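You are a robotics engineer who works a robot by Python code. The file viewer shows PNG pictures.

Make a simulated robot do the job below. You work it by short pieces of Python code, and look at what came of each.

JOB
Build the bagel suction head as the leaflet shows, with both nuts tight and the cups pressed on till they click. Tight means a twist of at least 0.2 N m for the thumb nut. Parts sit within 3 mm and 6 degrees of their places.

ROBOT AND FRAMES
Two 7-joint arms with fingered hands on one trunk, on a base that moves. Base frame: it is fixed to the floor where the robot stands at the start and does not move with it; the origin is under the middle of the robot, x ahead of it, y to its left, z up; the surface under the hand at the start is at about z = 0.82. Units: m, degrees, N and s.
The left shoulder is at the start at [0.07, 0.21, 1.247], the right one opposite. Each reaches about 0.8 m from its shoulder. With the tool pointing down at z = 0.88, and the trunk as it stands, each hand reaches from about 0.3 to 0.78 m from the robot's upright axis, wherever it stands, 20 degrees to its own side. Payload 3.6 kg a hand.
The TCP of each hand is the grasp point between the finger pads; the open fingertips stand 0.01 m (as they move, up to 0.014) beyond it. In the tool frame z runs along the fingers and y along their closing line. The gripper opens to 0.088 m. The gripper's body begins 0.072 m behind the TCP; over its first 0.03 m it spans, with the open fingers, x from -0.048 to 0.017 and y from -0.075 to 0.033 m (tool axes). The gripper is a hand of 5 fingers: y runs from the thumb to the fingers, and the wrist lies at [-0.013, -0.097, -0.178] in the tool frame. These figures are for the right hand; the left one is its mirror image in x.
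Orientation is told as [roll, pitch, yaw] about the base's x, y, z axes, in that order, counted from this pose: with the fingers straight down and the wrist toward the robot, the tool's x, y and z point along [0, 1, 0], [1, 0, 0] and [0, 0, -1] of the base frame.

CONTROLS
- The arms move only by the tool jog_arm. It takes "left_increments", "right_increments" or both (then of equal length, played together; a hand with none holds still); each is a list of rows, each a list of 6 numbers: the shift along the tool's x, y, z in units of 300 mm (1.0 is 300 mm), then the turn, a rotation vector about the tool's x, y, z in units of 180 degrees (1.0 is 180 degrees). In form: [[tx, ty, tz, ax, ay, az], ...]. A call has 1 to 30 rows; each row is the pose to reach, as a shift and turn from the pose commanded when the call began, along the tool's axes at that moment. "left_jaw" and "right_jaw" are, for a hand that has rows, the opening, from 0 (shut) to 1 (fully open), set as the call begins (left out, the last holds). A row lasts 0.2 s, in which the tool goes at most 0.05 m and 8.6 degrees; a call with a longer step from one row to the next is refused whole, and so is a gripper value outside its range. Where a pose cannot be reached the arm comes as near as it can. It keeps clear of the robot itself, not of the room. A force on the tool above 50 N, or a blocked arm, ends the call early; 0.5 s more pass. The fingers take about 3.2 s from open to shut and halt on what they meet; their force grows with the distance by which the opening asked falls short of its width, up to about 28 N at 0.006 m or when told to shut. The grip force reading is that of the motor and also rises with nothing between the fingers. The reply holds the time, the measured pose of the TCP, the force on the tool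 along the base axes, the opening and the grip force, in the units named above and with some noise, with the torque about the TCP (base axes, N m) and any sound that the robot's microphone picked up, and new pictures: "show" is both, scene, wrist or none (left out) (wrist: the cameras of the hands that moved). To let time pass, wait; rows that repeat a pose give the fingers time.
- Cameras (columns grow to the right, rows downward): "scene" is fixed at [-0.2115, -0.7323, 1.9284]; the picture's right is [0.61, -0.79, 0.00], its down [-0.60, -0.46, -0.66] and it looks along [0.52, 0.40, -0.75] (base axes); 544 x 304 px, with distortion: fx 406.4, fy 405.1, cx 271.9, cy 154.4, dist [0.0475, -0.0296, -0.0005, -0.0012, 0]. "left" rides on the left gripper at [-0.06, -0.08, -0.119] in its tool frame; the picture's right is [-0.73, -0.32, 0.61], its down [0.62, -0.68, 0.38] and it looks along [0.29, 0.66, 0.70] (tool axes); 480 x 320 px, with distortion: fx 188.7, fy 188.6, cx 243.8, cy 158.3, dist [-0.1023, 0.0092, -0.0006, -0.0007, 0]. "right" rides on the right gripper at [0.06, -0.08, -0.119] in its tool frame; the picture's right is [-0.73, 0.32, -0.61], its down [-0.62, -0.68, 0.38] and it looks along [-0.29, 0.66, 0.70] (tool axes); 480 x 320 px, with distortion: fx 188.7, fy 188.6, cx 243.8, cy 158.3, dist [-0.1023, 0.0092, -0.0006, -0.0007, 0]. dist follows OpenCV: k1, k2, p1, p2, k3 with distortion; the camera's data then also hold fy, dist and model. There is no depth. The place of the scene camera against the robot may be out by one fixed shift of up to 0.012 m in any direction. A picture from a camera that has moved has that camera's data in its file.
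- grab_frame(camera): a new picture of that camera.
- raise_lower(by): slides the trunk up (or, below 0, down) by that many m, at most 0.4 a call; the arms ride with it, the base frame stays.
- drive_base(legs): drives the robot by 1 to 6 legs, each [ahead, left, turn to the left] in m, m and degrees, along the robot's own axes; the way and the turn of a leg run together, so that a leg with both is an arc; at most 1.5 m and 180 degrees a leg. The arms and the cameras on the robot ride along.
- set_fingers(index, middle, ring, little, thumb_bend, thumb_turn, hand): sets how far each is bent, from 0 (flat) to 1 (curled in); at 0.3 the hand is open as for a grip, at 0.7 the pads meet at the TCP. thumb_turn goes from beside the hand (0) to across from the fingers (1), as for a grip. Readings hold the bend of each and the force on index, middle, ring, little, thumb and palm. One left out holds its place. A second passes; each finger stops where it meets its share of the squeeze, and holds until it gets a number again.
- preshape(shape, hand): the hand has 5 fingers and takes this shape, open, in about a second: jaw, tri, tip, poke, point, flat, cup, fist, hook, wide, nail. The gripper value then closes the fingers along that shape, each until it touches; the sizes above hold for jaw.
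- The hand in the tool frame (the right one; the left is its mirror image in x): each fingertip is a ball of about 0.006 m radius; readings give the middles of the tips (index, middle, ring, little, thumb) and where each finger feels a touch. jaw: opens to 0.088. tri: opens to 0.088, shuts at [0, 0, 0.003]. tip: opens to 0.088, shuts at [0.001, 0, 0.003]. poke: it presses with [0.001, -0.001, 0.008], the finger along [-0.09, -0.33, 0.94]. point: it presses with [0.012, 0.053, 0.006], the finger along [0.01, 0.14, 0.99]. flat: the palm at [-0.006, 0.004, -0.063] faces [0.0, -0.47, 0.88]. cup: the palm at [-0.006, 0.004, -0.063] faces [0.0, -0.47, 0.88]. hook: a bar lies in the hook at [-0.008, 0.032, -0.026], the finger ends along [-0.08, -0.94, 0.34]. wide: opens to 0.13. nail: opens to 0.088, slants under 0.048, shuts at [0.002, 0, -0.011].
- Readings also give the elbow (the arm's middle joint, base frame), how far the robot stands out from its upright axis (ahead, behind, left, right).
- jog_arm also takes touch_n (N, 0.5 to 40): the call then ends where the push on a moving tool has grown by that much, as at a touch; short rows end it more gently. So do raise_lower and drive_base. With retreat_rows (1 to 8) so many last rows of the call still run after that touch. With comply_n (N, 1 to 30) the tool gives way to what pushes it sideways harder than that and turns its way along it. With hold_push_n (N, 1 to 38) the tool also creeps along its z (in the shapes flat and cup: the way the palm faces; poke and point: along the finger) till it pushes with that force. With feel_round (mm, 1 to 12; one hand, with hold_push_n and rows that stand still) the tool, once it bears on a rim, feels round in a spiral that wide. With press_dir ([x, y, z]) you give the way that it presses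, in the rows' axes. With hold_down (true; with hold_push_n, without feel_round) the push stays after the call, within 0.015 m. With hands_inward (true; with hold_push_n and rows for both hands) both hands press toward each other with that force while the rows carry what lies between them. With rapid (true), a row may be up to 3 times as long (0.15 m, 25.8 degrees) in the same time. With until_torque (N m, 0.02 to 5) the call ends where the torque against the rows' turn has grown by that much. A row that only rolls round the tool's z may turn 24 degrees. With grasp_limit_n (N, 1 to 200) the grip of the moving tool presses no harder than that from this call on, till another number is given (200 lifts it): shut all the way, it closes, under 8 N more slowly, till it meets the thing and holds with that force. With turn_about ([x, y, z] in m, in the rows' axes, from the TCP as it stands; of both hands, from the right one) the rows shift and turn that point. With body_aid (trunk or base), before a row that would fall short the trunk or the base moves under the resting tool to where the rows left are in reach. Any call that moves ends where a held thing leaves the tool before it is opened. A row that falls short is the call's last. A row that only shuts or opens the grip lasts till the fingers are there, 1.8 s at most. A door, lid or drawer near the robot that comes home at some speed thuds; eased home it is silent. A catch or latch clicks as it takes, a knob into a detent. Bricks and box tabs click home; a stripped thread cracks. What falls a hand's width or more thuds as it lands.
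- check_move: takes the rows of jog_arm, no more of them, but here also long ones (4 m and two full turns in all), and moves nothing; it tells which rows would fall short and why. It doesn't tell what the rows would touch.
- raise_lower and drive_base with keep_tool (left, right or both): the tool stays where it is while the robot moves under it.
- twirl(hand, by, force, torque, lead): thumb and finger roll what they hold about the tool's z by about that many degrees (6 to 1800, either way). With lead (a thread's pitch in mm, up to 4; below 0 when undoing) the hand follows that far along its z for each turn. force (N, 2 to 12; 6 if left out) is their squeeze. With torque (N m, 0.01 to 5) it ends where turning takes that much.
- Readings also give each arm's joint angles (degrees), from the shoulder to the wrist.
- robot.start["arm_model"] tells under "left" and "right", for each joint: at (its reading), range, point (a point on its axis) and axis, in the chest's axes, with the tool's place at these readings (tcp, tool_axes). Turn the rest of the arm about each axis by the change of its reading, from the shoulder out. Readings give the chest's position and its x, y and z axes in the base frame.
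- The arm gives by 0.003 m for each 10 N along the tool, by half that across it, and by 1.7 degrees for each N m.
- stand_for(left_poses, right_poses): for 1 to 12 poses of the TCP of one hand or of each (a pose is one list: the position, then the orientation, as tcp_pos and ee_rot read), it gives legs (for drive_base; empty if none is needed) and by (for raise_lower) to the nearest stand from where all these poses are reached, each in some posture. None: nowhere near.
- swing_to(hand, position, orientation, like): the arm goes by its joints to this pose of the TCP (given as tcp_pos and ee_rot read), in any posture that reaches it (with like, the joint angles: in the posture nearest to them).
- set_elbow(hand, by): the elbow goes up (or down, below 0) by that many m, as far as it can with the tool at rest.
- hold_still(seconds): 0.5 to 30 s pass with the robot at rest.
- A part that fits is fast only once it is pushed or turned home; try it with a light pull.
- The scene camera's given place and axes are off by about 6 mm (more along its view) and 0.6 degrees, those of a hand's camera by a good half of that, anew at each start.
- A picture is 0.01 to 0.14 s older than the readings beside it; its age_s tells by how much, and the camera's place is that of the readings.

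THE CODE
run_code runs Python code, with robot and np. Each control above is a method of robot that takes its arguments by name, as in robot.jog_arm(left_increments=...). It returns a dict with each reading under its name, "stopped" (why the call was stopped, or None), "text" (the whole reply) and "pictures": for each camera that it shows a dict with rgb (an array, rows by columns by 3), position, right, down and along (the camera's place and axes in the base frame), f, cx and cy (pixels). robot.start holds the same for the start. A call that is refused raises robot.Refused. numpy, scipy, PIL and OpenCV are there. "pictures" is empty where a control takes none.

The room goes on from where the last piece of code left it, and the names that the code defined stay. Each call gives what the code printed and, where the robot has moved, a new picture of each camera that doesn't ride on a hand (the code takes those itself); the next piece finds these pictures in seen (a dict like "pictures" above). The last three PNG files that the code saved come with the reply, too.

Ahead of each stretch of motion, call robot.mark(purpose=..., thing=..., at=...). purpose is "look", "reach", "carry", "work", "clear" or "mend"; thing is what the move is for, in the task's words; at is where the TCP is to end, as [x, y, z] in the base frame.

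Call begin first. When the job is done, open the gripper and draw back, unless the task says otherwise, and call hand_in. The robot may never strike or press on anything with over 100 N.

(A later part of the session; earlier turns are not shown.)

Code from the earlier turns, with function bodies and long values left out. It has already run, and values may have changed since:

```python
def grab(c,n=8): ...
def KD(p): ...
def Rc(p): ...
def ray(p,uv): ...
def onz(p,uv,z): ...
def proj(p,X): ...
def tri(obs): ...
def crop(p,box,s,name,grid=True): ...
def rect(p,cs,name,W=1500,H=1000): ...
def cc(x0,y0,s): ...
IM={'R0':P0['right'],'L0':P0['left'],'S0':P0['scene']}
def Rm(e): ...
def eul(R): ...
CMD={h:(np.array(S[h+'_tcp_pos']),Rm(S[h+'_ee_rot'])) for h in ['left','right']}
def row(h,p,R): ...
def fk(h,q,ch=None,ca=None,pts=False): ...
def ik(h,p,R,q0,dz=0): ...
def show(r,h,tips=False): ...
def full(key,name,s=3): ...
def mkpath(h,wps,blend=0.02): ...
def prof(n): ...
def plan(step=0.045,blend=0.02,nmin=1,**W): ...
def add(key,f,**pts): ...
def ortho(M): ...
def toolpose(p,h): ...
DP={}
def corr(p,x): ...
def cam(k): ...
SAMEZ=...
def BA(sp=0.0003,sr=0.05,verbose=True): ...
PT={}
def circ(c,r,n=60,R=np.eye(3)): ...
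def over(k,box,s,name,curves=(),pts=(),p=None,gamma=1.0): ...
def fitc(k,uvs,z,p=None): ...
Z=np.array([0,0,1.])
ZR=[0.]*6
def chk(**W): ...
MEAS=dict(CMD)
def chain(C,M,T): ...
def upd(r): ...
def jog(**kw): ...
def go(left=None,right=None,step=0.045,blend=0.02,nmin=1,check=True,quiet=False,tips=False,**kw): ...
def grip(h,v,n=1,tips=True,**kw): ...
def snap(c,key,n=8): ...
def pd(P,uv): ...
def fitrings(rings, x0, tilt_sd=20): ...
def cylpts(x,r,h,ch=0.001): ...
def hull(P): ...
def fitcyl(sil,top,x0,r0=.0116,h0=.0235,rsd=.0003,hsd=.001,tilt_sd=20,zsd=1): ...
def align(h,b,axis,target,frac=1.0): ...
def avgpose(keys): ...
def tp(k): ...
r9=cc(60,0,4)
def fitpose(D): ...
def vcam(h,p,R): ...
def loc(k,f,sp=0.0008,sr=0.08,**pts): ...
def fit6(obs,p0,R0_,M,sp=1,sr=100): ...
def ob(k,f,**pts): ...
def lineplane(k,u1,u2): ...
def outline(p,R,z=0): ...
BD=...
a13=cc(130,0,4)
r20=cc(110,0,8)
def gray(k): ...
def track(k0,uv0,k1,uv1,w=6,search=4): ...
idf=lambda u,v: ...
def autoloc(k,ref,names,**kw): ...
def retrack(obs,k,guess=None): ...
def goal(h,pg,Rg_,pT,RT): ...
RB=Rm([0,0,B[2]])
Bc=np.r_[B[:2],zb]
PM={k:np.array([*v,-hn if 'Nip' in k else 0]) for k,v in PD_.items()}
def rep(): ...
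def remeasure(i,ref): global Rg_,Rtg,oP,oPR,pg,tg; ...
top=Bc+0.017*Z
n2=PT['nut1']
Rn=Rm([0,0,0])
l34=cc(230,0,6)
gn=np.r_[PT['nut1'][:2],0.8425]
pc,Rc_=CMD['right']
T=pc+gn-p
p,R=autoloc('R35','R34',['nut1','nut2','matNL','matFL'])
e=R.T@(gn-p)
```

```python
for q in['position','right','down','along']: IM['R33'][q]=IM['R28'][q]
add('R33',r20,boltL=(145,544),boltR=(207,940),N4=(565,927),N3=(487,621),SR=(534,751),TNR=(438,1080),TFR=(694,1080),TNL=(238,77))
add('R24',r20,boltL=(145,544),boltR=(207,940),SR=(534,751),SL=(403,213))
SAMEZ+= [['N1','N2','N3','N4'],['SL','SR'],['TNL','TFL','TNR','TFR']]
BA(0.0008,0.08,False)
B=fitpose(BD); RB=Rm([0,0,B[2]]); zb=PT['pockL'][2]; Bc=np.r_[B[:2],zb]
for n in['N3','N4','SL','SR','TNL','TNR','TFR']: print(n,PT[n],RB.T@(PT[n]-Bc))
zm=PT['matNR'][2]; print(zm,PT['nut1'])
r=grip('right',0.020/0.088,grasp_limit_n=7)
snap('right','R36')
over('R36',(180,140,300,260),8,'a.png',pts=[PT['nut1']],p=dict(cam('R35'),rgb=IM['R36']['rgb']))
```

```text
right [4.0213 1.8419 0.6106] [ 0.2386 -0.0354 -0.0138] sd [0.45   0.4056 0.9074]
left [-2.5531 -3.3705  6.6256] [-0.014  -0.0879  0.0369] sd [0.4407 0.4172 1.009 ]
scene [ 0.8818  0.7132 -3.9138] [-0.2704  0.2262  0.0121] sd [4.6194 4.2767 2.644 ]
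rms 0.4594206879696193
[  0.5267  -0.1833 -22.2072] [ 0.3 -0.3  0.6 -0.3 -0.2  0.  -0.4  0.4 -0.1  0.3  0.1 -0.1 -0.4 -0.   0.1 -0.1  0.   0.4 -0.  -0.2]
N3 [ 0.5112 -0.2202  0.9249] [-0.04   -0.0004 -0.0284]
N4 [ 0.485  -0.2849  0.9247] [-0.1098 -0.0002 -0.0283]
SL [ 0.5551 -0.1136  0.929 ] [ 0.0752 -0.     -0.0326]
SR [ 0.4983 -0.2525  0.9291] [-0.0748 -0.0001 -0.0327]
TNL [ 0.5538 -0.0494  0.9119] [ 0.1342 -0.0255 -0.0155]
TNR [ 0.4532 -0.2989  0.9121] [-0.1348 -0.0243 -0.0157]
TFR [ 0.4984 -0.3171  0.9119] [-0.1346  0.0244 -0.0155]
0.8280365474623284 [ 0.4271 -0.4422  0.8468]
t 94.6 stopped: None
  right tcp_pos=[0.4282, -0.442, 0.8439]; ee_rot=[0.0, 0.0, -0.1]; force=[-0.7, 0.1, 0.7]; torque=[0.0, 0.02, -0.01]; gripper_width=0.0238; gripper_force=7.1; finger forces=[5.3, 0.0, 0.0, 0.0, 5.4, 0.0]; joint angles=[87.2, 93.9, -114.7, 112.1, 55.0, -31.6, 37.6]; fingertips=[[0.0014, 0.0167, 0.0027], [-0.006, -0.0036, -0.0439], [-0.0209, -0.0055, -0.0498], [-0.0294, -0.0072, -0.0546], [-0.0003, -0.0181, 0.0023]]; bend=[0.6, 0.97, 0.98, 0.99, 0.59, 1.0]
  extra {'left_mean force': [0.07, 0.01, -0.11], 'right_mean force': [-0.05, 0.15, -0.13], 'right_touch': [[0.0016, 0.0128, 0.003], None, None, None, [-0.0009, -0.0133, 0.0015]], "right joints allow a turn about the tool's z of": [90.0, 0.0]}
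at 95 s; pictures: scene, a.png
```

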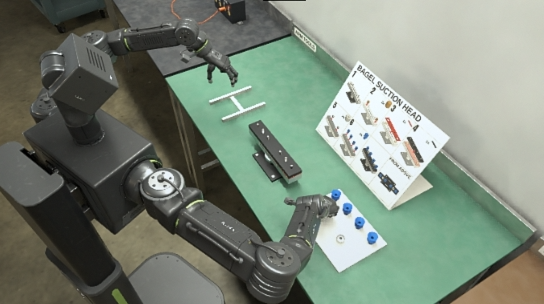

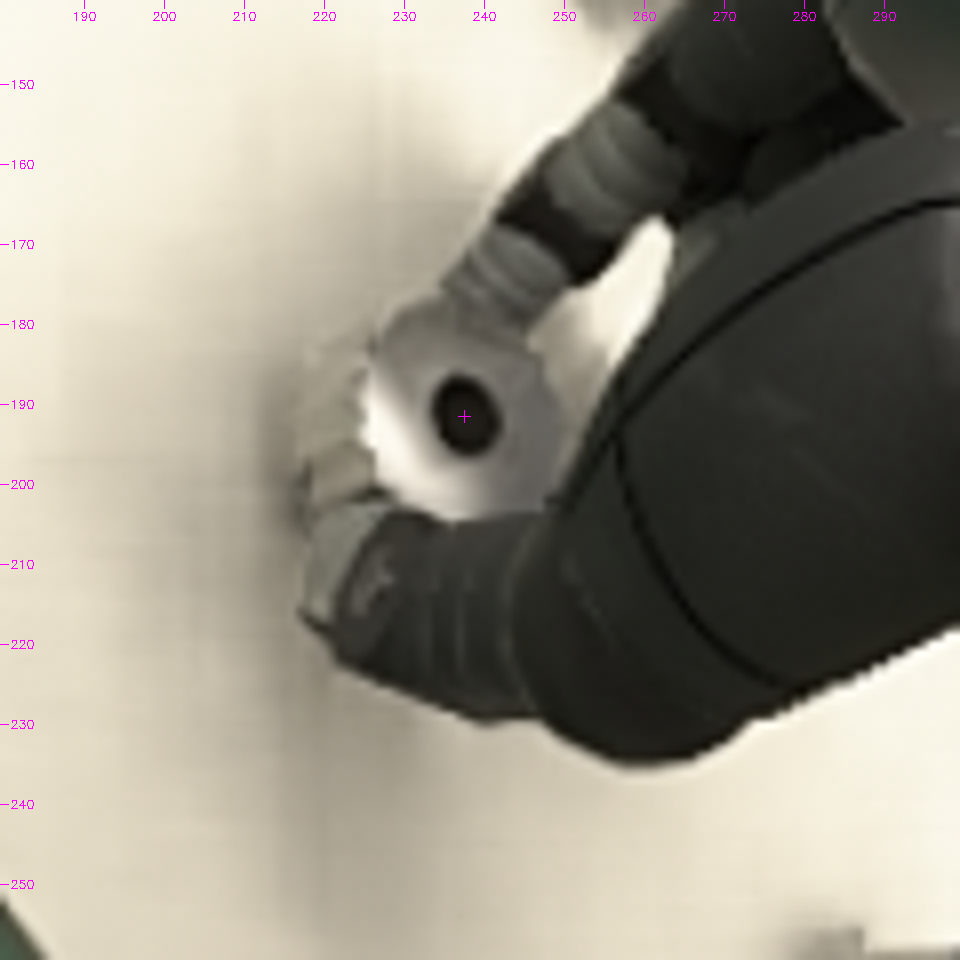

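```python
offn=np.array([0.0001,-0.0007,0.0154]); Rn=Rm([0,0,0]); T=PT['SL']+0.006*Z-Rn@offn
robot.mark(purpose='carry',thing='first thumb nut onto the left stud',at=(T-.008*Z).tolist())
pc,Rc_=CMD['right']; T=T+np.array([0.0005,-0.0008,0])
r=go(right=[(np.r_[pc[:2],0.90],Rn),([.45,-.37,.975],Rn),(np.r_[T[:2],0.98],Rn),(T,Rn)],blend=0.025,tips=True)
LK=['L34']
def snap2(i,n=8):
    snap('right','R%d'%i,n); L='L%d'%i; snap('left',L,n)
    for q in['position','right','down','along']: IM[L][q]=IM['L34'][q]
    DP[L]=DP['L34'].copy()
snap2(37)
TP_=['N1','N2','N3','N4','SL','SR','TNL','TFL','TNR','TFR','boltL','boltR','rail1','rail2','rail3']
for n,s_ in[('N1',.11),('N2',.04)]: PT.setdefault(n,Bc+RB@[s_,-.0006,-.0284])
PT.setdefault('TFL',Bc+RB@[.135,.024,-.0156])
over('R37',(20,60,360,320),4,'a.png',pts=[PT[n] for n in TP_],gamma=.8)
over('L37',(260,40,370,160),10,'b.png',pts=[PT[n] for n in TP_],gamma=.8)
print(tp('R37')[0])
```

```text
t 98.5 stopped: None
  right tcp_pos=[0.5543, -0.112, 0.9485]; ee_rot=[-0.1, 0.0, -0.1]; force=[-0.6, 0.1, 0.0]; torque=[0.0, 0.0, -0.02]; gripper_width=0.0234; gripper_force=7.1; finger forces=[5.4, 0.1, 0.0, 0.1, 5.4, 0.0]; joint angles=[94.4, 39.1, -102.7, 108.7, 52.9, -69.3, 79.7]; fingertips=[[0.0014, 0.0167, 0.0027], [-0.0074, -0.0021, -0.0487], [-0.021, -0.004, -0.055], [-0.0306, -0.0055, -0.0591], [-0.0009, -0.0171, 0.0019]]; bend=[0.6, 1.0, 1.0, 1.0, 0.59, 1.0]
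  extra {'right_touch': [[0.0011, 0.0132, 0.0023], None, None, None, [-0.0002, -0.0135, 0.0013]], "right joints allow a turn about the tool's z of": [90.0, -120.0]}
  cmd [ 0.5563 -0.1145  0.9504] [0. 0. 0.]
[ 0.555  -0.1123  0.9489]
at 99 s; pictures: scene, a.png, b.png
```

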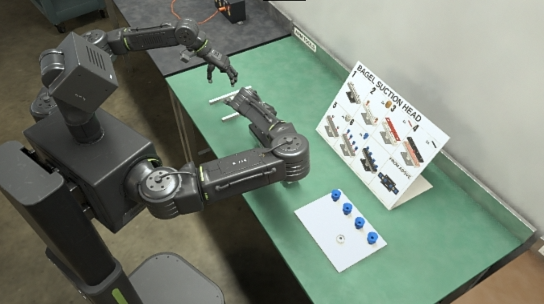

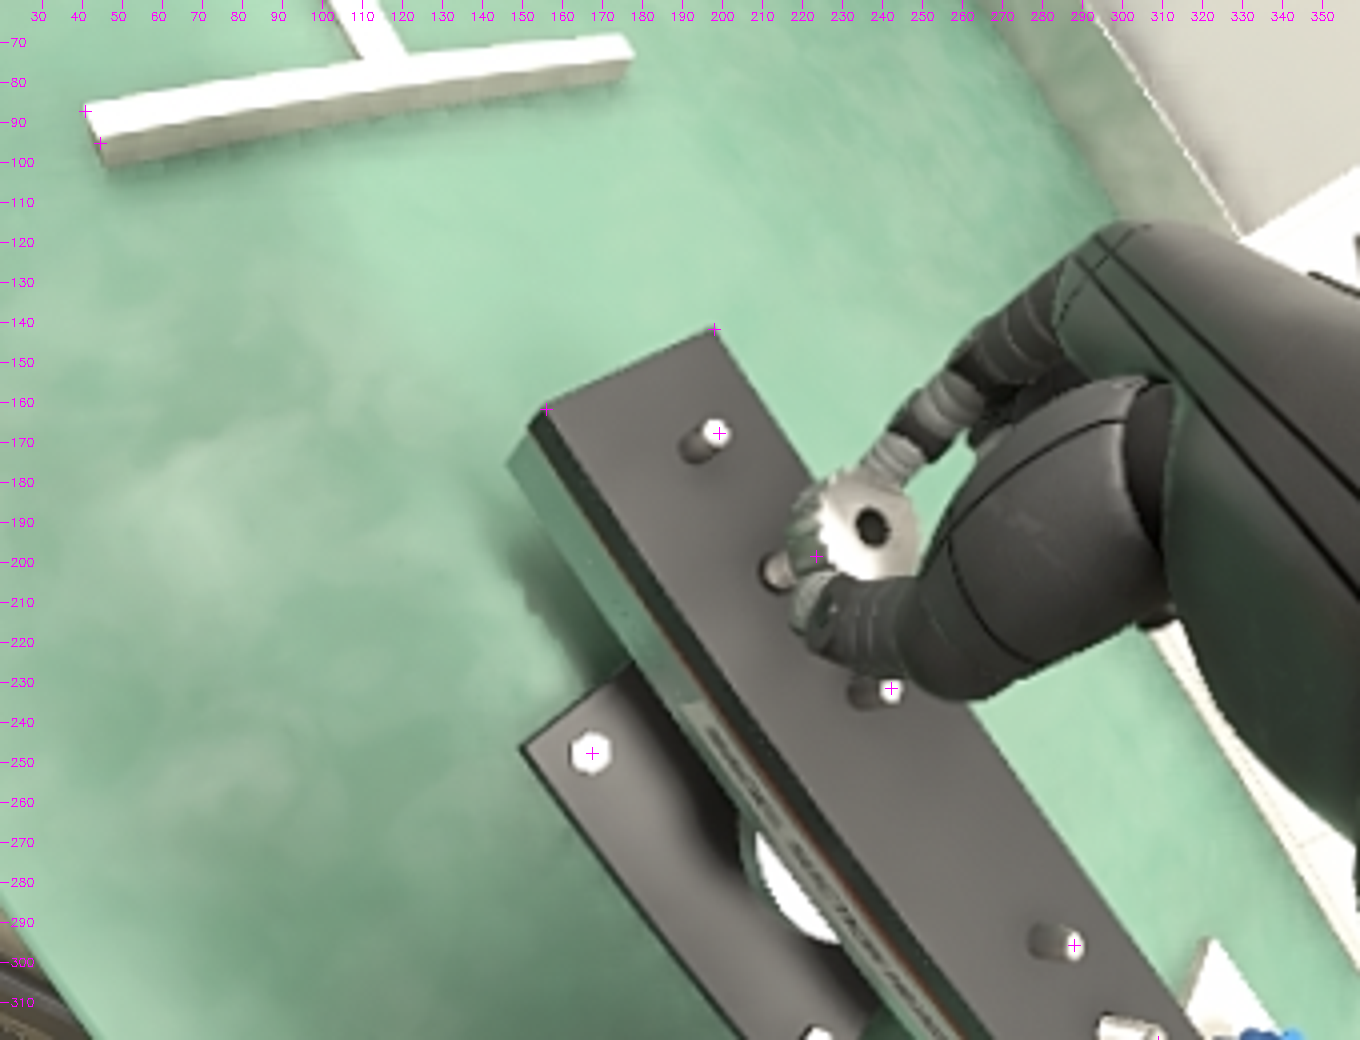

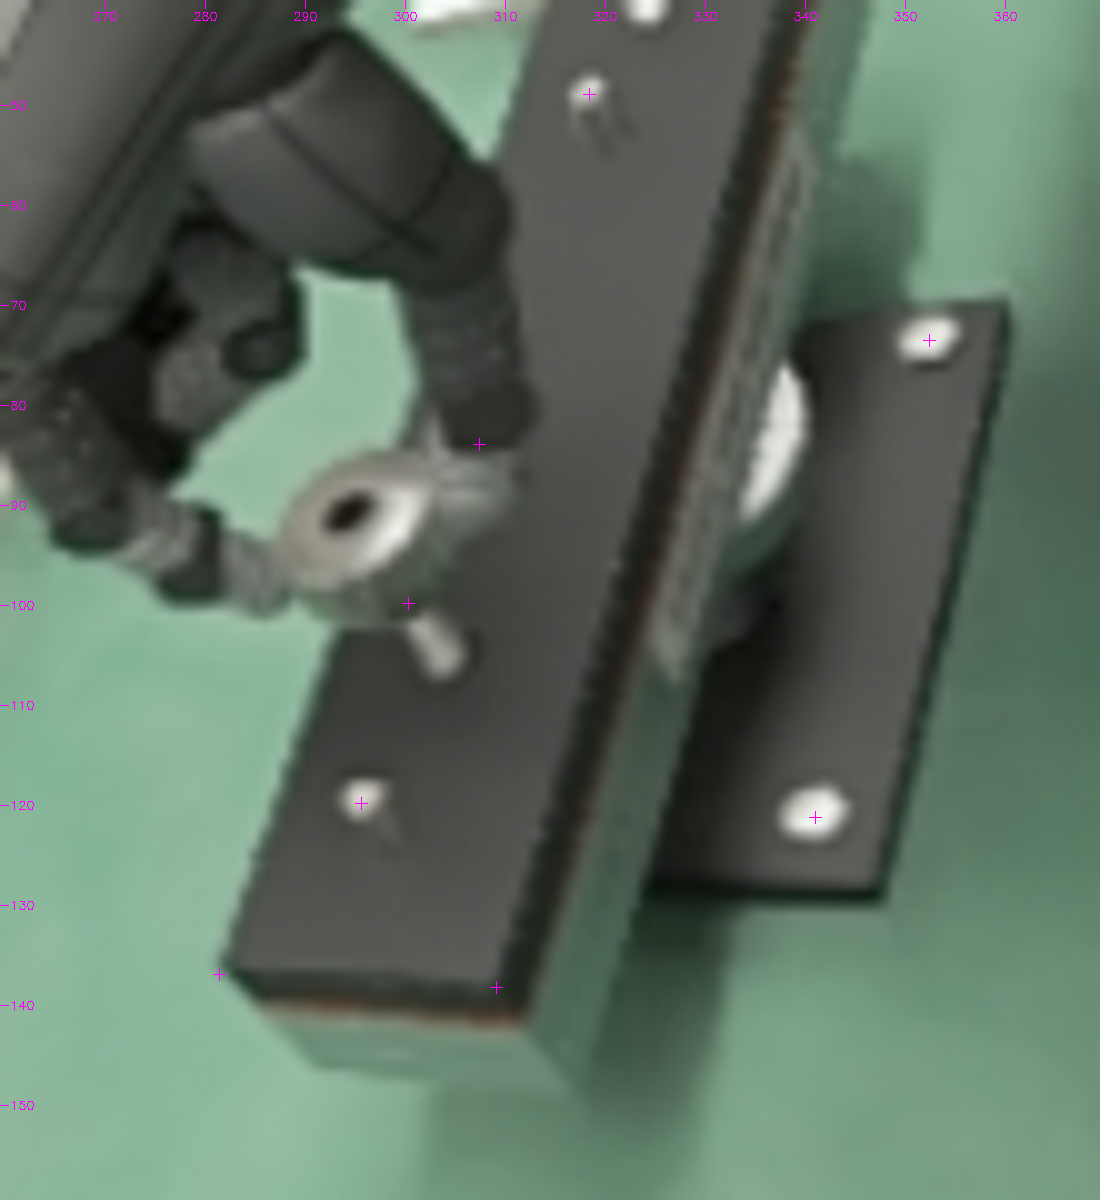

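```python
r37=cc(20,60,4); l37=cc(260,40,10)
add('R37',r37,N1=(716,432),N2=(891,690),N3=(1074,945),TNL=(545,403),TFL=(713,325),boltL=(591,752),rail1=(100,140),rail2=(84,105))
BA(0.0008,0.08,False)
B=fitpose(BD); RB=Rm([0,0,B[2]]); zb=PT['pockL'][2]; Bc=np.r_[B[:2],zb]
for n in['N1','N2','N3','N4','SL','SR','TNL','TFL','TNR','TFR']: print(n,PT[n],RB.T@(PT[n]-Bc))
DP['L37']=DP['L34'].copy(); autoloc('L37','L34',['boltL','boltR','N1','N3','TFL','bodyNL'])
def blob(k,uv,rad=7,dark=True):
    I=IM[k]['rgb'].astype(float).mean(2); I=-I if dark else I; uv=np.array(uv,float)
    for _ in range(3):
        yy,xx=np.mgrid[:I.shape[0],:I.shape[1]]; d=np.hypot(xx-uv[0],yy-uv[1]); m=d<rad
        bg=np.percentile(I[(d<rad+1)&(d>rad-1)],85); pk=I[m].max(); w=np.clip((I-bg)/(pk-bg)-.25,0,.5)*m
        uv=np.array([(w*xx).sum(),(w*yy).sum()])/w.sum()
    return uv
u36=blob('R36',(237.6,191.4)); u37=blob('R37',u36); uL=blob('L37',l37(347,513),4); print(u36,u37,uL)
X,e=tri([(cam('R37'),u37),(cam('L37'),uL)]); p,R=tp('R37'); print(X,e,p,R.T@(X-p),X-PT['SL'])
X2=onz(cam('R37'),u37,p[2]+0.0034); print(X2-PT['SL'])
```

```text
right [4.0825 1.9493 0.7405] [ 0.2587 -0.0489 -0.0211] sd [0.4418 0.3932 0.9001]
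left [-2.5507 -3.3352  6.589 ] [-0.0107 -0.0953  0.0325] sd [0.4343 0.4114 0.986 ]
scene [ 1.0408  0.9485 -3.9673] [-0.2606  0.2201  0.0065] sd [4.6066 4.265  2.6333]
rms 0.4631719872270907
[  0.5267  -0.1833 -22.2014] [ 0.3 -0.3  0.6 -0.3 -0.2 -0.  -0.3  0.4 -0.1  0.3  0.1 -0.1 -0.4  0.   0.1 -0.1 -0.   0.4 -0.  -0.2]
N1 [ 0.567  -0.0812  0.9248] [ 0.1097 -0.0013 -0.0284]
N2 [ 0.5408 -0.1465  0.9247] [ 0.0394 -0.0009 -0.0283]
N3 [ 0.5112 -0.2202  0.9249] [-0.0401 -0.0004 -0.0285]
N4 [ 0.485  -0.2849  0.9247] [-0.1099 -0.0002 -0.0283]
SL [ 0.5551 -0.1136  0.929 ] [ 0.0753 -0.     -0.0326]
SR [ 0.4983 -0.2525  0.9291] [-0.0748 -0.0001 -0.0327]
TNL [ 0.554  -0.0491  0.9121] [ 0.1346 -0.0254 -0.0158]
TFL [ 0.5997 -0.0672  0.9123] [ 0.135   0.0237 -0.0159]
TNR [ 0.4532 -0.2988  0.9123] [-0.1347 -0.0244 -0.0159]
TFR [ 0.4983 -0.317   0.9121] [-0.1346  0.0243 -0.0157]
loc L37 [0.5646 0.0721 1.0367] [ -0.    -0.28 -61.65] res [ 0.   0.1  0.1 -0.1 -0.1 -0.1  0.  -0.1 -0.1  0.2 -0.2  0.4]
[237.7762 191.5532] [237.6884 191.406 ] [294.3622  90.7958]
[ 0.5552 -0.1136  0.9507] [0.1, 0.1] [ 0.5549 -0.113   0.9485] [-0.0006  0.0003 -0.0023] [ 0.     -0.      0.0217]
[-0.0008  0.0006  0.0229]
at 99 s; pictures: none, as the robot has not moved
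```

```python
pc,Rc_=CMD['right']
r=go(right=[(pc+np.array([0.0002,-0.0001,-0.014]),Rc_)],step=0.002,touch_n=2.5,tips=True)
snap2(38); DP['L38']=DP['L37']
p,R=autoloc('R38','R37',['N1','N3','TNL','TFL','boltL','rail1'])
u=blob('R38',u37); uL=blob('L38',proj(cam('L38'),p+.003*Z)[0],4)
X,e=tri([(cam('R38'),u),(cam('L38'),uL)]); print(u,uL,X,e,R.T@(X-p),X-PT['SL'])
over('R38',(170,140,290,260),8,'a.png',pts=[X],gamma=.8)
over('L38',(260,50,350,140),10,'b.png',pts=[X],gamma=.8)
```

```text
t 100.9 stopped: None
  right tcp_pos=[0.5545, -0.1128, 0.9343]; ee_rot=[-0.1, 0.0, -0.1]; force=[0.3, 0.1, 0.0]; torque=[-0.02, 0.07, 0.02]; gripper_width=0.0234; gripper_force=7.3; finger forces=[6.9, 0.1, 0.0, 0.0, 5.4, 0.0]; joint angles=[92.8, 39.2, -103.2, 108.5, 50.9, -68.5, 80.4]; fingertips=[[0.0014, 0.0167, 0.0027], [-0.0074, -0.0021, -0.0487], [-0.0209, -0.0044, -0.0551], [-0.0307, -0.0048, -0.06], [-0.0007, -0.0162, 0.0024]]; bend=[0.6, 1.0, 1.0, 1.0, 0.6, 1.0]
  extra {'right_touch': [[-0.0001, 0.0132, 0.0034], None, None, None, [-0.0011, -0.0131, 0.0018]], "right joints allow a turn about the tool's z of": [90.0, -120.0]}
  cmd [ 0.5565 -0.1146  0.9364] [-0.  0.  0.]
loc R38 [ 0.5545 -0.114   0.9349] [-0.04  0.09 -0.07] res [ 0.   0.   0.1 -0.1 -0.1  0.1 -0.   0.1  0.1 -0.1 -0.1 -0. ]
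[238.499  192.2249] [298.3954  95.0741] [ 0.5543 -0.1154  0.9375] [0.0, 0.0] [-0.0014 -0.0002 -0.0026] [-0.0008 -0.0018  0.0085]
at 101 s; pictures: scene, a.png, b.png
```

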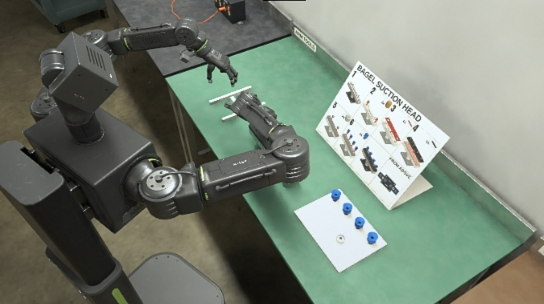

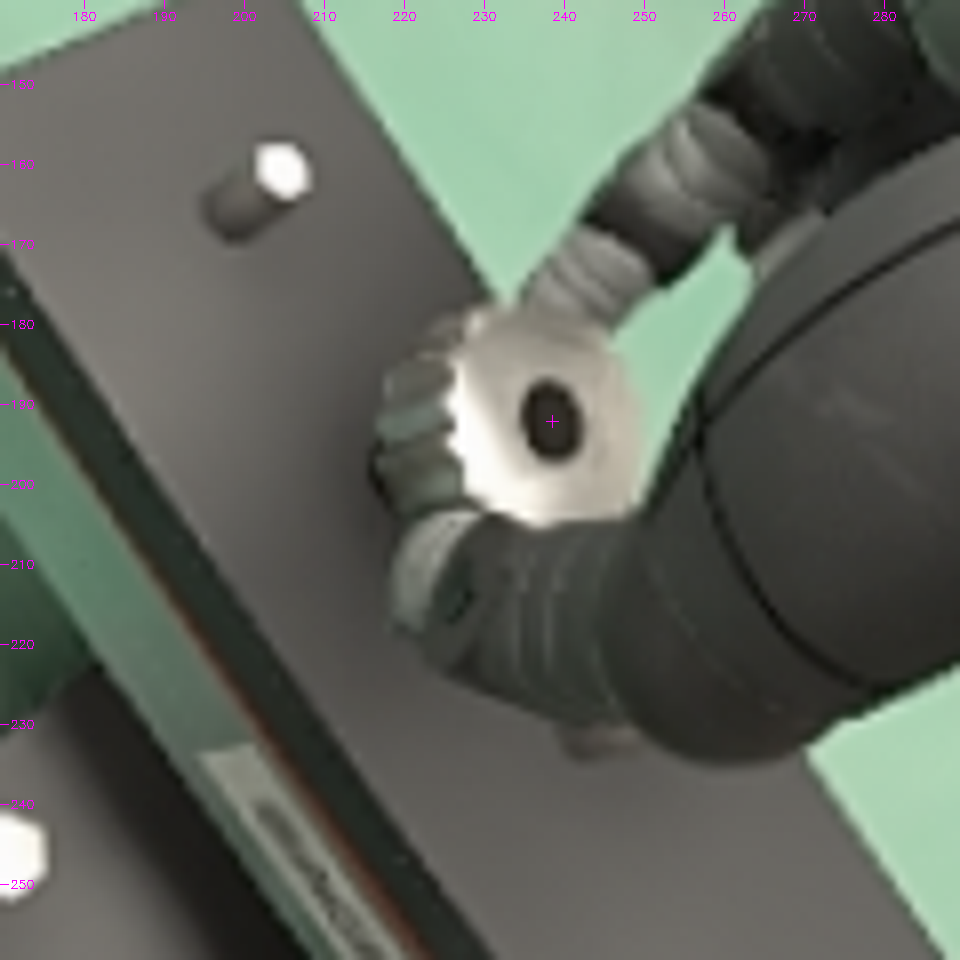

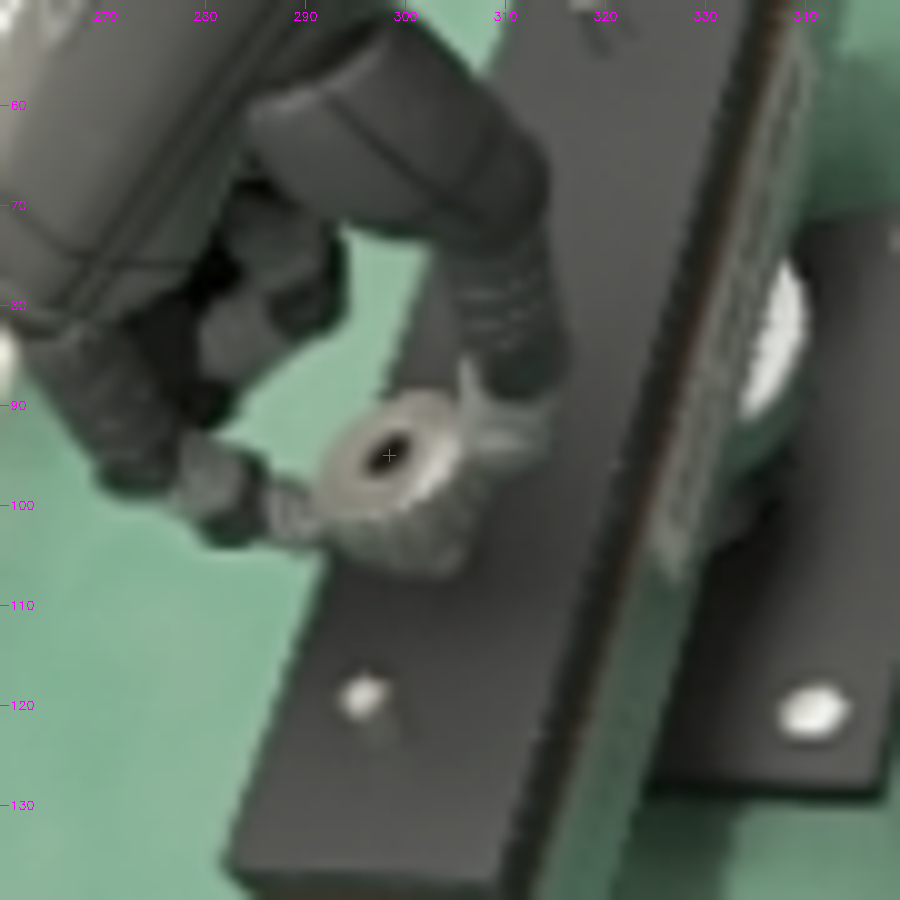

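```python
pc,Rc_=CMD['right']; d=np.array([0.0006,0.0012,0])
r=go(right=[(pc+d,Rc_),(pc+d-.008*Z,Rc_)],step=0.0015,blend=0.0005,touch_n=2.5,tips=True)
def nutlook(i,ref,stud,names=['N1','N3','TNL','TFL','boltL','rail1'],box=(260,50,350,140)):
    snap2(i); L,Rk='L%d'%i,'R%d'%i
    autoloc(L,'L34',['boltL','boltR','TFL','bodyNL'])
    p,R=autoloc(Rk,ref,names)
    u=blob(Rk,u37); uL=blob(L,proj(cam(L),p+.003*Z)[0],4)
    X,e=tri([(cam(Rk),u),(cam(L),uL)]); print('hole',u,uL,X,e,'in tool',R.T@(X-p),'from stud',X-PT[stud])
    over(Rk,(170,140,290,260),8,'a.png',pts=[X],gamma=.8)
    over(L,box,10,'b.png',pts=[X],gamma=.8)
    return X,p
X,p=nutlook(39,'R38','SL')
```

```text
t 102.8 stopped: stopped in row 7 (right hand): the force on the tool changed by as much as was asked; the commanded pose now lies on the row's line, as far along as the tool got
  right tcp_pos=[0.5551, -0.1136, 0.9332]; ee_rot=[-0.1, 0.1, -0.1]; force=[2.1, -1.5, 0.6]; torque=[0.02, 0.02, -0.02]; gripper_width=0.0229; gripper_force=6.7; finger forces=[6.6, 0.0, 0.0, 0.0, 6.1, 0.0]; joint angles=[92.4, 38.9, -103.1, 108.2, 50.7, -68.5, 80.5]; fingertips=[[0.0014, 0.0167, 0.0027], [-0.0074, -0.0021, -0.0487], [-0.0209, -0.0044, -0.0551], [-0.0307, -0.0048, -0.06], [-0.0007, -0.0173, 0.0017]]; bend=[0.6, 1.0, 1.0, 1.0, 0.6, 1.0]
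  extra {'right_touch': [[0.0004, 0.0134, 0.0034], None, None, None, [0.0001, -0.0134, 0.0019]], "right joints allow a turn about the tool's z of": [90.0, -120.0], 'stopped in row 7 (right hand)': "the force on the tool changed by as much as was asked; the commanded pose now lies on the row's line, as far along as the tool got"}
  cmd [ 0.5571 -0.1134  0.933 ] [-0.  0.  0.]
loc L39 [0.5645 0.072  1.0366] [ -0.    -0.28 -61.64] res [-0.   0.   0.1 -0.2 -0.1  0.1 -0.2  0.3]
loc R39 [ 0.555  -0.113   0.9327] [-0.05  0.12 -0.12] res [ 0.1  0.1 -0.1  0.   0.1 -0.1 -0.  -0.   0.1  0.   0.   0. ]
hole [238.4849 191.9568] [298.36    96.6406] [ 0.5553 -0.1145  0.9351] [0.1, 0.1] in tool [-0.0014  0.0003 -0.0024] from stud [ 0.0002 -0.0009  0.0061]
at 103 s; pictures: scene, a.png, b.png
```

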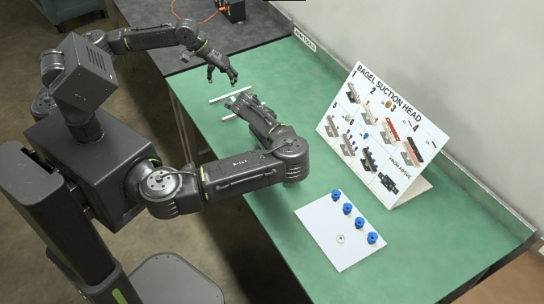

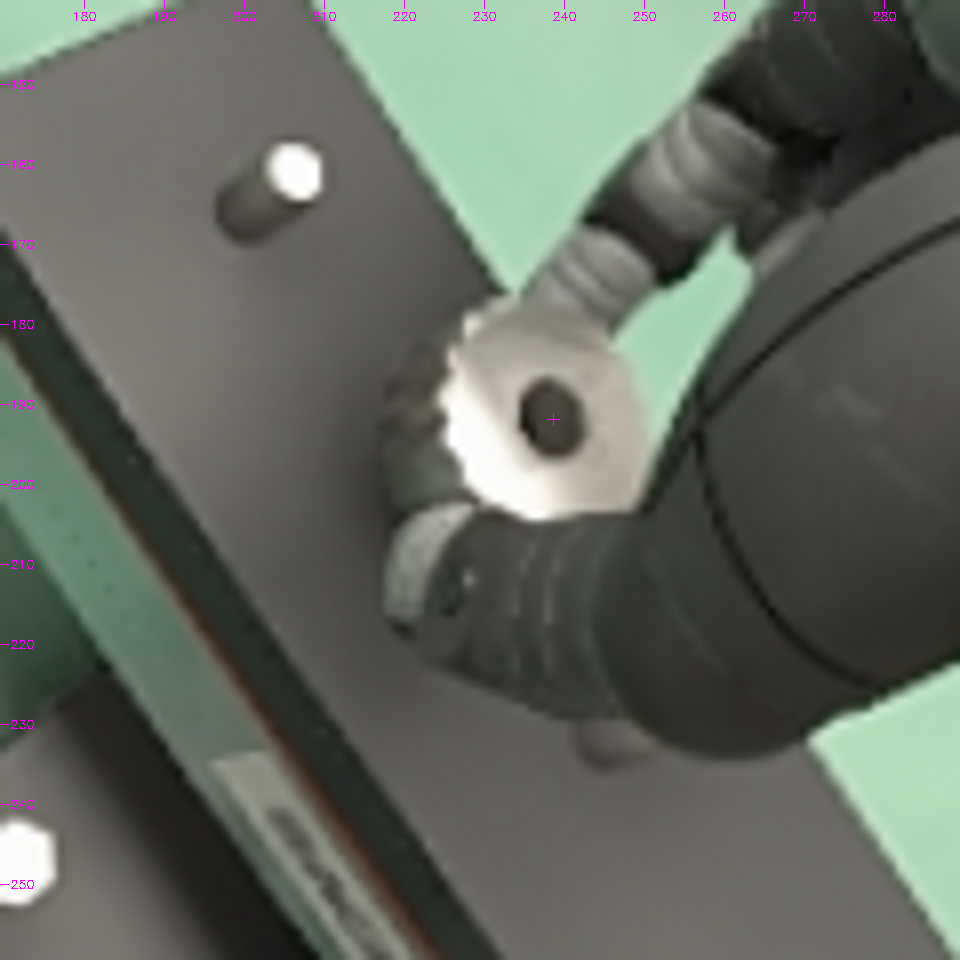

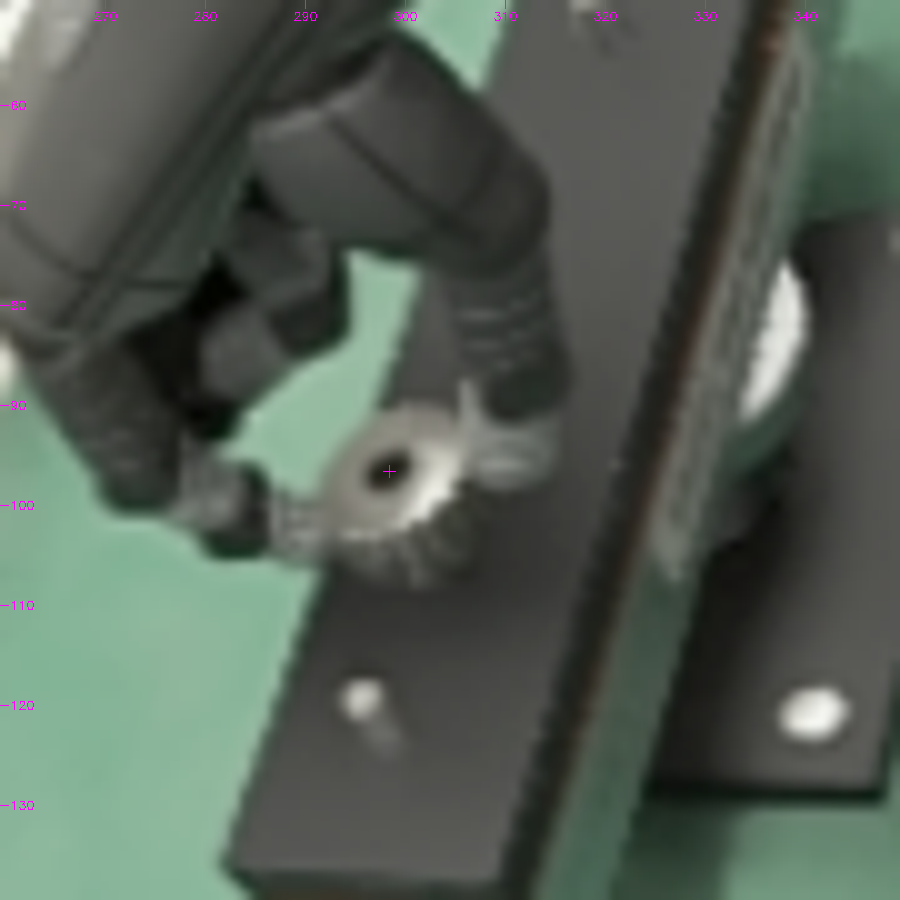

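```python
robot.mark(purpose='work',thing='first thumb nut',at=(MEAS['right'][0]-.004*Z).tolist())
def twirl(**kw):
    z0=MEAS['right'][0][2]
    r=upd(robot.twirl(hand='right',**kw)); show(r,'right',True); return r
r=twirl(by=360,force=6,torque=0.3,lead=1.25)
X,p=nutlook(40,'R39','SL')
```

```text
t 121.3 stopped: None
  right tcp_pos=[0.5554, -0.1111, 0.931]; ee_rot=[-0.1, 0.0, -0.1]; force=[0.7, -0.3, 0.9]; torque=[-0.02, 0.01, 0.0]; gripper_width=0.0294; gripper_force=0.1; finger forces=[0.0, 0.1, 0.0, 0.1, 0.0, 0.1]; joint angles=[92.2, 38.8, -103.1, 108.2, 50.5, -68.4, 80.6]; fingertips=[[0.006, 0.0215, 0.0032], [-0.0072, -0.0017, -0.0428], [-0.0214, -0.0046, -0.0501], [-0.031, -0.0058, -0.0552], [-0.007, -0.021, 0.0025]]; bend=[0.57, 0.95, 0.98, 0.99, 0.59, 1.0]
  extra {'fingers rolled': 358.0, 'strokes': 9}
loc L40 [0.5646 0.0721 1.0366] [ -0.    -0.28 -61.64] res [-0.   0.   0.2 -0.2 -0.1  0.1 -0.2  0.3]
loc R40 [ 0.5548 -0.1124  0.9318] [-0.07  0.09 -0.08] res [ 0.1  0.  -0.1  0.1  0.2 -0.1  0.1  0.  -0.2 -0.   0.1 -0. ]
hole [238.8678 192.6468] [298.756   97.4614] [ 0.5559 -0.1151  0.9324] [0.0, 0.0] in tool [-0.0028  0.0011 -0.0006] from stud [ 0.0008 -0.0016  0.0034]
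at 121 s; pictures: scene, a.png, b.png
```

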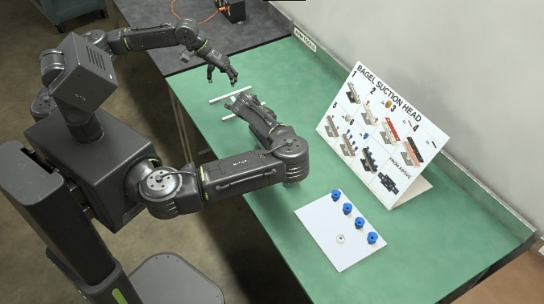

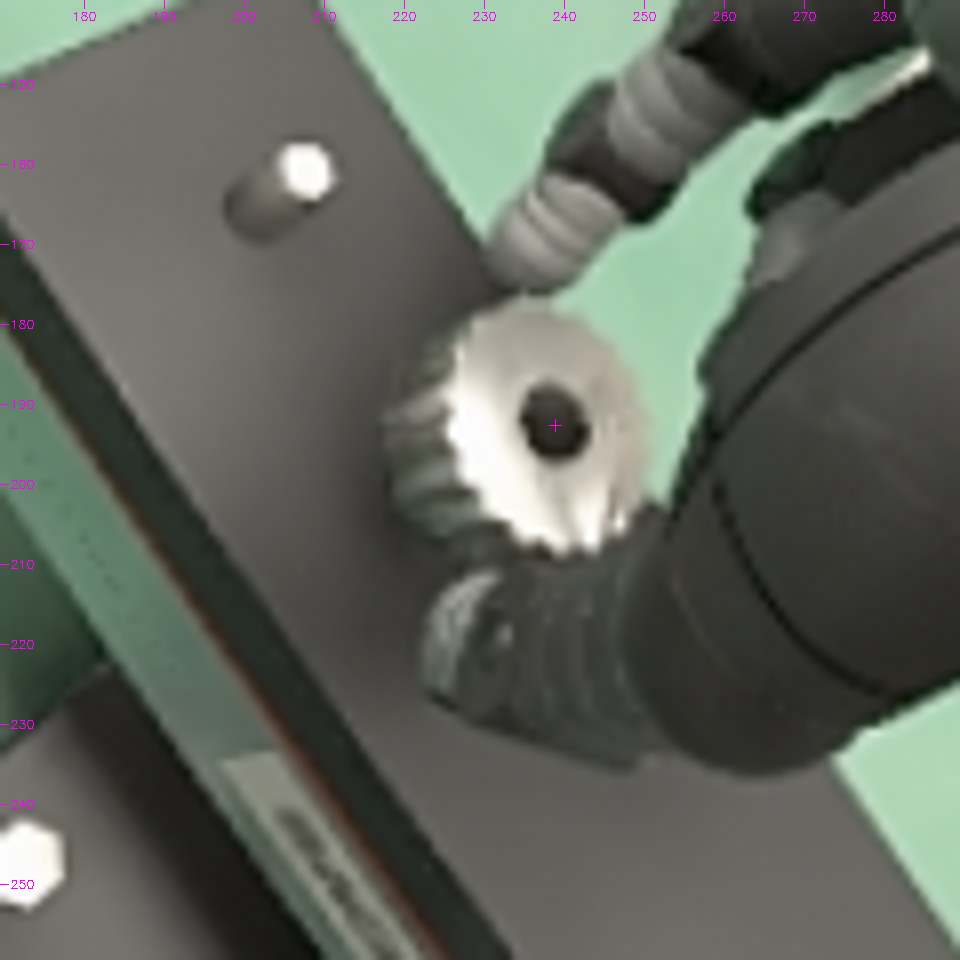

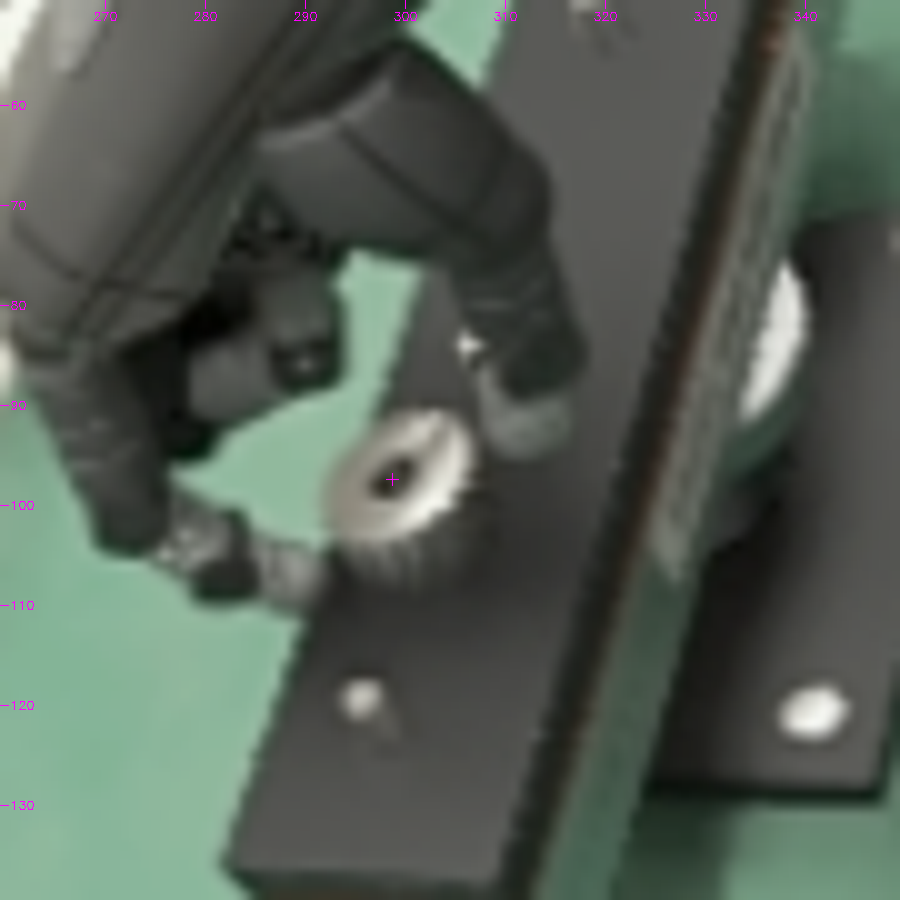

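```python
r=twirl(by=1150,force=7,torque=0.32,lead=1.5); print(r['text'][:600])
X,p=nutlook(41,'R40','SL')
```

```text
t 198.5 stopped: None
  right tcp_pos=[0.5596, -0.1447, 0.9317]; ee_rot=[-0.4, 1.8, -70.5]; force=[-0.6, -42.1, 4.9]; torque=[-0.04, 0.04, 0.44]; gripper_width=0.0414; gripper_force=0.1; finger forces=[0.0, 0.0, 0.0, 0.1, 40.9, 0.1]; joint angles=[112.2, 11.5, -133.6, 86.6, 91.7, -81.1, 138.2]; fingertips=[[0.0001, 0.0438, 0.0043], [-0.0067, -0.0029, -0.0401], [-0.021, -0.0054, -0.0474], [-0.0301, -0.0071, -0.0529], [-0.0059, -0.0147, 0.0027]]; bend=[0.34, 0.93, 0.95, 0.96, 0.68, 0.98]
  extra {'left_mean force': [0.03, -0.06, -0.08], 'right_mean force': [-1.59, -37.37, 4.79], 'right_touch': [None, None, None, None, [-0.0015, -0.0222, 0.0051]], 'fingers rolled': 1008.0, 'strokes': 22}
time: 198.5
left_tcp_pos: [0.5655, 0.0687, 1.0364]
left_ee_rot: [0.2, 0.0, -61.7]
left_force: [0.4, -0.2, -0.3]
left_mean force: [0.03, -0.06, -0.08]
left_torque: [0.02, 0.0, 0.03]
left_gripper_width: 0.0667
left_gripper_force: 0.1
left_shape: tri
left_bend: [0.4, 0.4, 0.95, 0.96, 0.4, 0.98]
left_finger forces: [0.0, 0.1, 0.1, 0.1, 0.0, 0.0]
left_fingertips: [[-0.0069, 0.0386, 0.0037], [0.0077, 0.0391, 0.0033], [0.0211, -0.0063, -0.0472], [0.0294, -0.0067, -0.0521], [-0.0002, -0.0401, 0.0035]]
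left_joint angles: [88.5, 38.5, -79.6, 91.2, 95.2, -62.5, -10.1]
left_elbow: [0.3253, 0.3794, 1.1677]
loc L41 [0.5642 0.0697 1.0375] [ -0.04  -0.37 -61.68] res [-0.1 -0.1 -0.   0.2  0.1 -0.4 -0.2 -0.2]
  lost N1 0.7
  lost N3 0.49
  lost TNL 0.29
  lost TFL 0.67
  lost boltL 0.3
  lost rail1 0.0
Traceback (most recent call last):
  File "code46", line 21, in autoloc
    return loc(k,idf,**pts,**kw)
  File "code38", line 4, in loc
    s=least_squares(lambda x:np.r_[((proj(corr(IM[k],c+x),X)-U)/.4).ravel(),x[:3]/sp,np.degrees(x[3:])/sr],np.zeros(6),x_scale=.001)
  File "code38", line 4, in <lambda>
    s=least_squares(lambda x:np.r_[((proj(corr(IM[k],c+x),X)-U)/.4).ravel(),x[:3]/sp,np.degrees(x[3:])/sr],np.zeros(6),x_scale=.001)
                                     ~~~~^^^^^^^^^^^^^^^^^^^
  File "code2", line 19, in proj
    Y=(X-p['position'])@Rc(p).T
       ~^~~~~~~~~~~~~~
ValueError: operands could not be broadcast together with shapes (1,0) (3,)
at 199 s; pictures: scene
```

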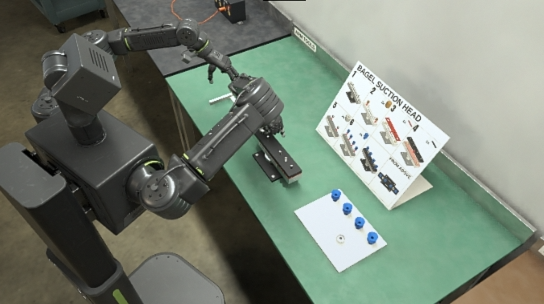

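```python
print(r['text'][600:])
full('R41','a.png'); over('L41',(230,20,390,160),7,'b.png',pts=[PT[n] for n in TP_],gamma=.8)
print(tp('R41')[0],eul(tp('R41')[1]))
c=robot.check_move(right_increments=[ZR]); print(c['text'])
```

```text
right_tcp_pos: [0.5596, -0.1447, 0.9317]
right_ee_rot: [-0.4, 1.8, -70.5]
right_force: [-0.6, -42.1, 4.9]
right_mean force: [-1.59, -37.37, 4.79]
right_torque: [-0.04, 0.04, 0.44]
right_gripper_width: 0.0414
right_gripper_force: 0.1
right_shape: tip
right_bend: [0.34, 0.93, 0.95, 0.96, 0.68, 0.98]
right_finger forces: [0.0, 0.0, 0.0, 0.1, 40.9, 0.1]
right_fingertips: [[0.0001, 0.0438, 0.0043], [-0.0067, -0.0029, -0.0401], [-0.021, -0.0054, -0.0474], [-0.0301, -0.0071, -0.0529], [-0.0059, -0.0147, 0.0027]]
right_touch: [-, -, -, -, [-0.0015, -0.0222, 0.0051]]
right_joint angles: [112.2, 11.5, -133.6, 86.6, 91.7, -81.1, 138.2]
right_elbow: [0.361, -0.2525, 1.2662]
trunk travel left (down, up): [-0.705, 0.235]
robot x, y, heading: [-0.0011, -0.0009, 0.1]
stands out: [0.62, 0.267, 0.441, 0.333]
chest position: [0.004, -0.0083, 1.1697]
chest axes: [[1.0, -0.0004, -0.0027], [0.0004, 1.0, 0.0077], [0.0027, -0.0077, 1.0]]
fingers rolled: 1008.0
strokes: 22
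[ 0.5597 -0.1458  0.9313] [ -0.4555   1.8045 -70.5178]
every row is in reach
right fingertips at the last pose, as now bent (base frame): [[0.573, -0.169, 0.924], [0.552, -0.129, 0.97], [0.538, -0.131, 0.977], [0.529, -0.134, 0.982], [0.55, -0.117, 0.927]]
at 201 s; pictures: scene, a.png, b.png
```

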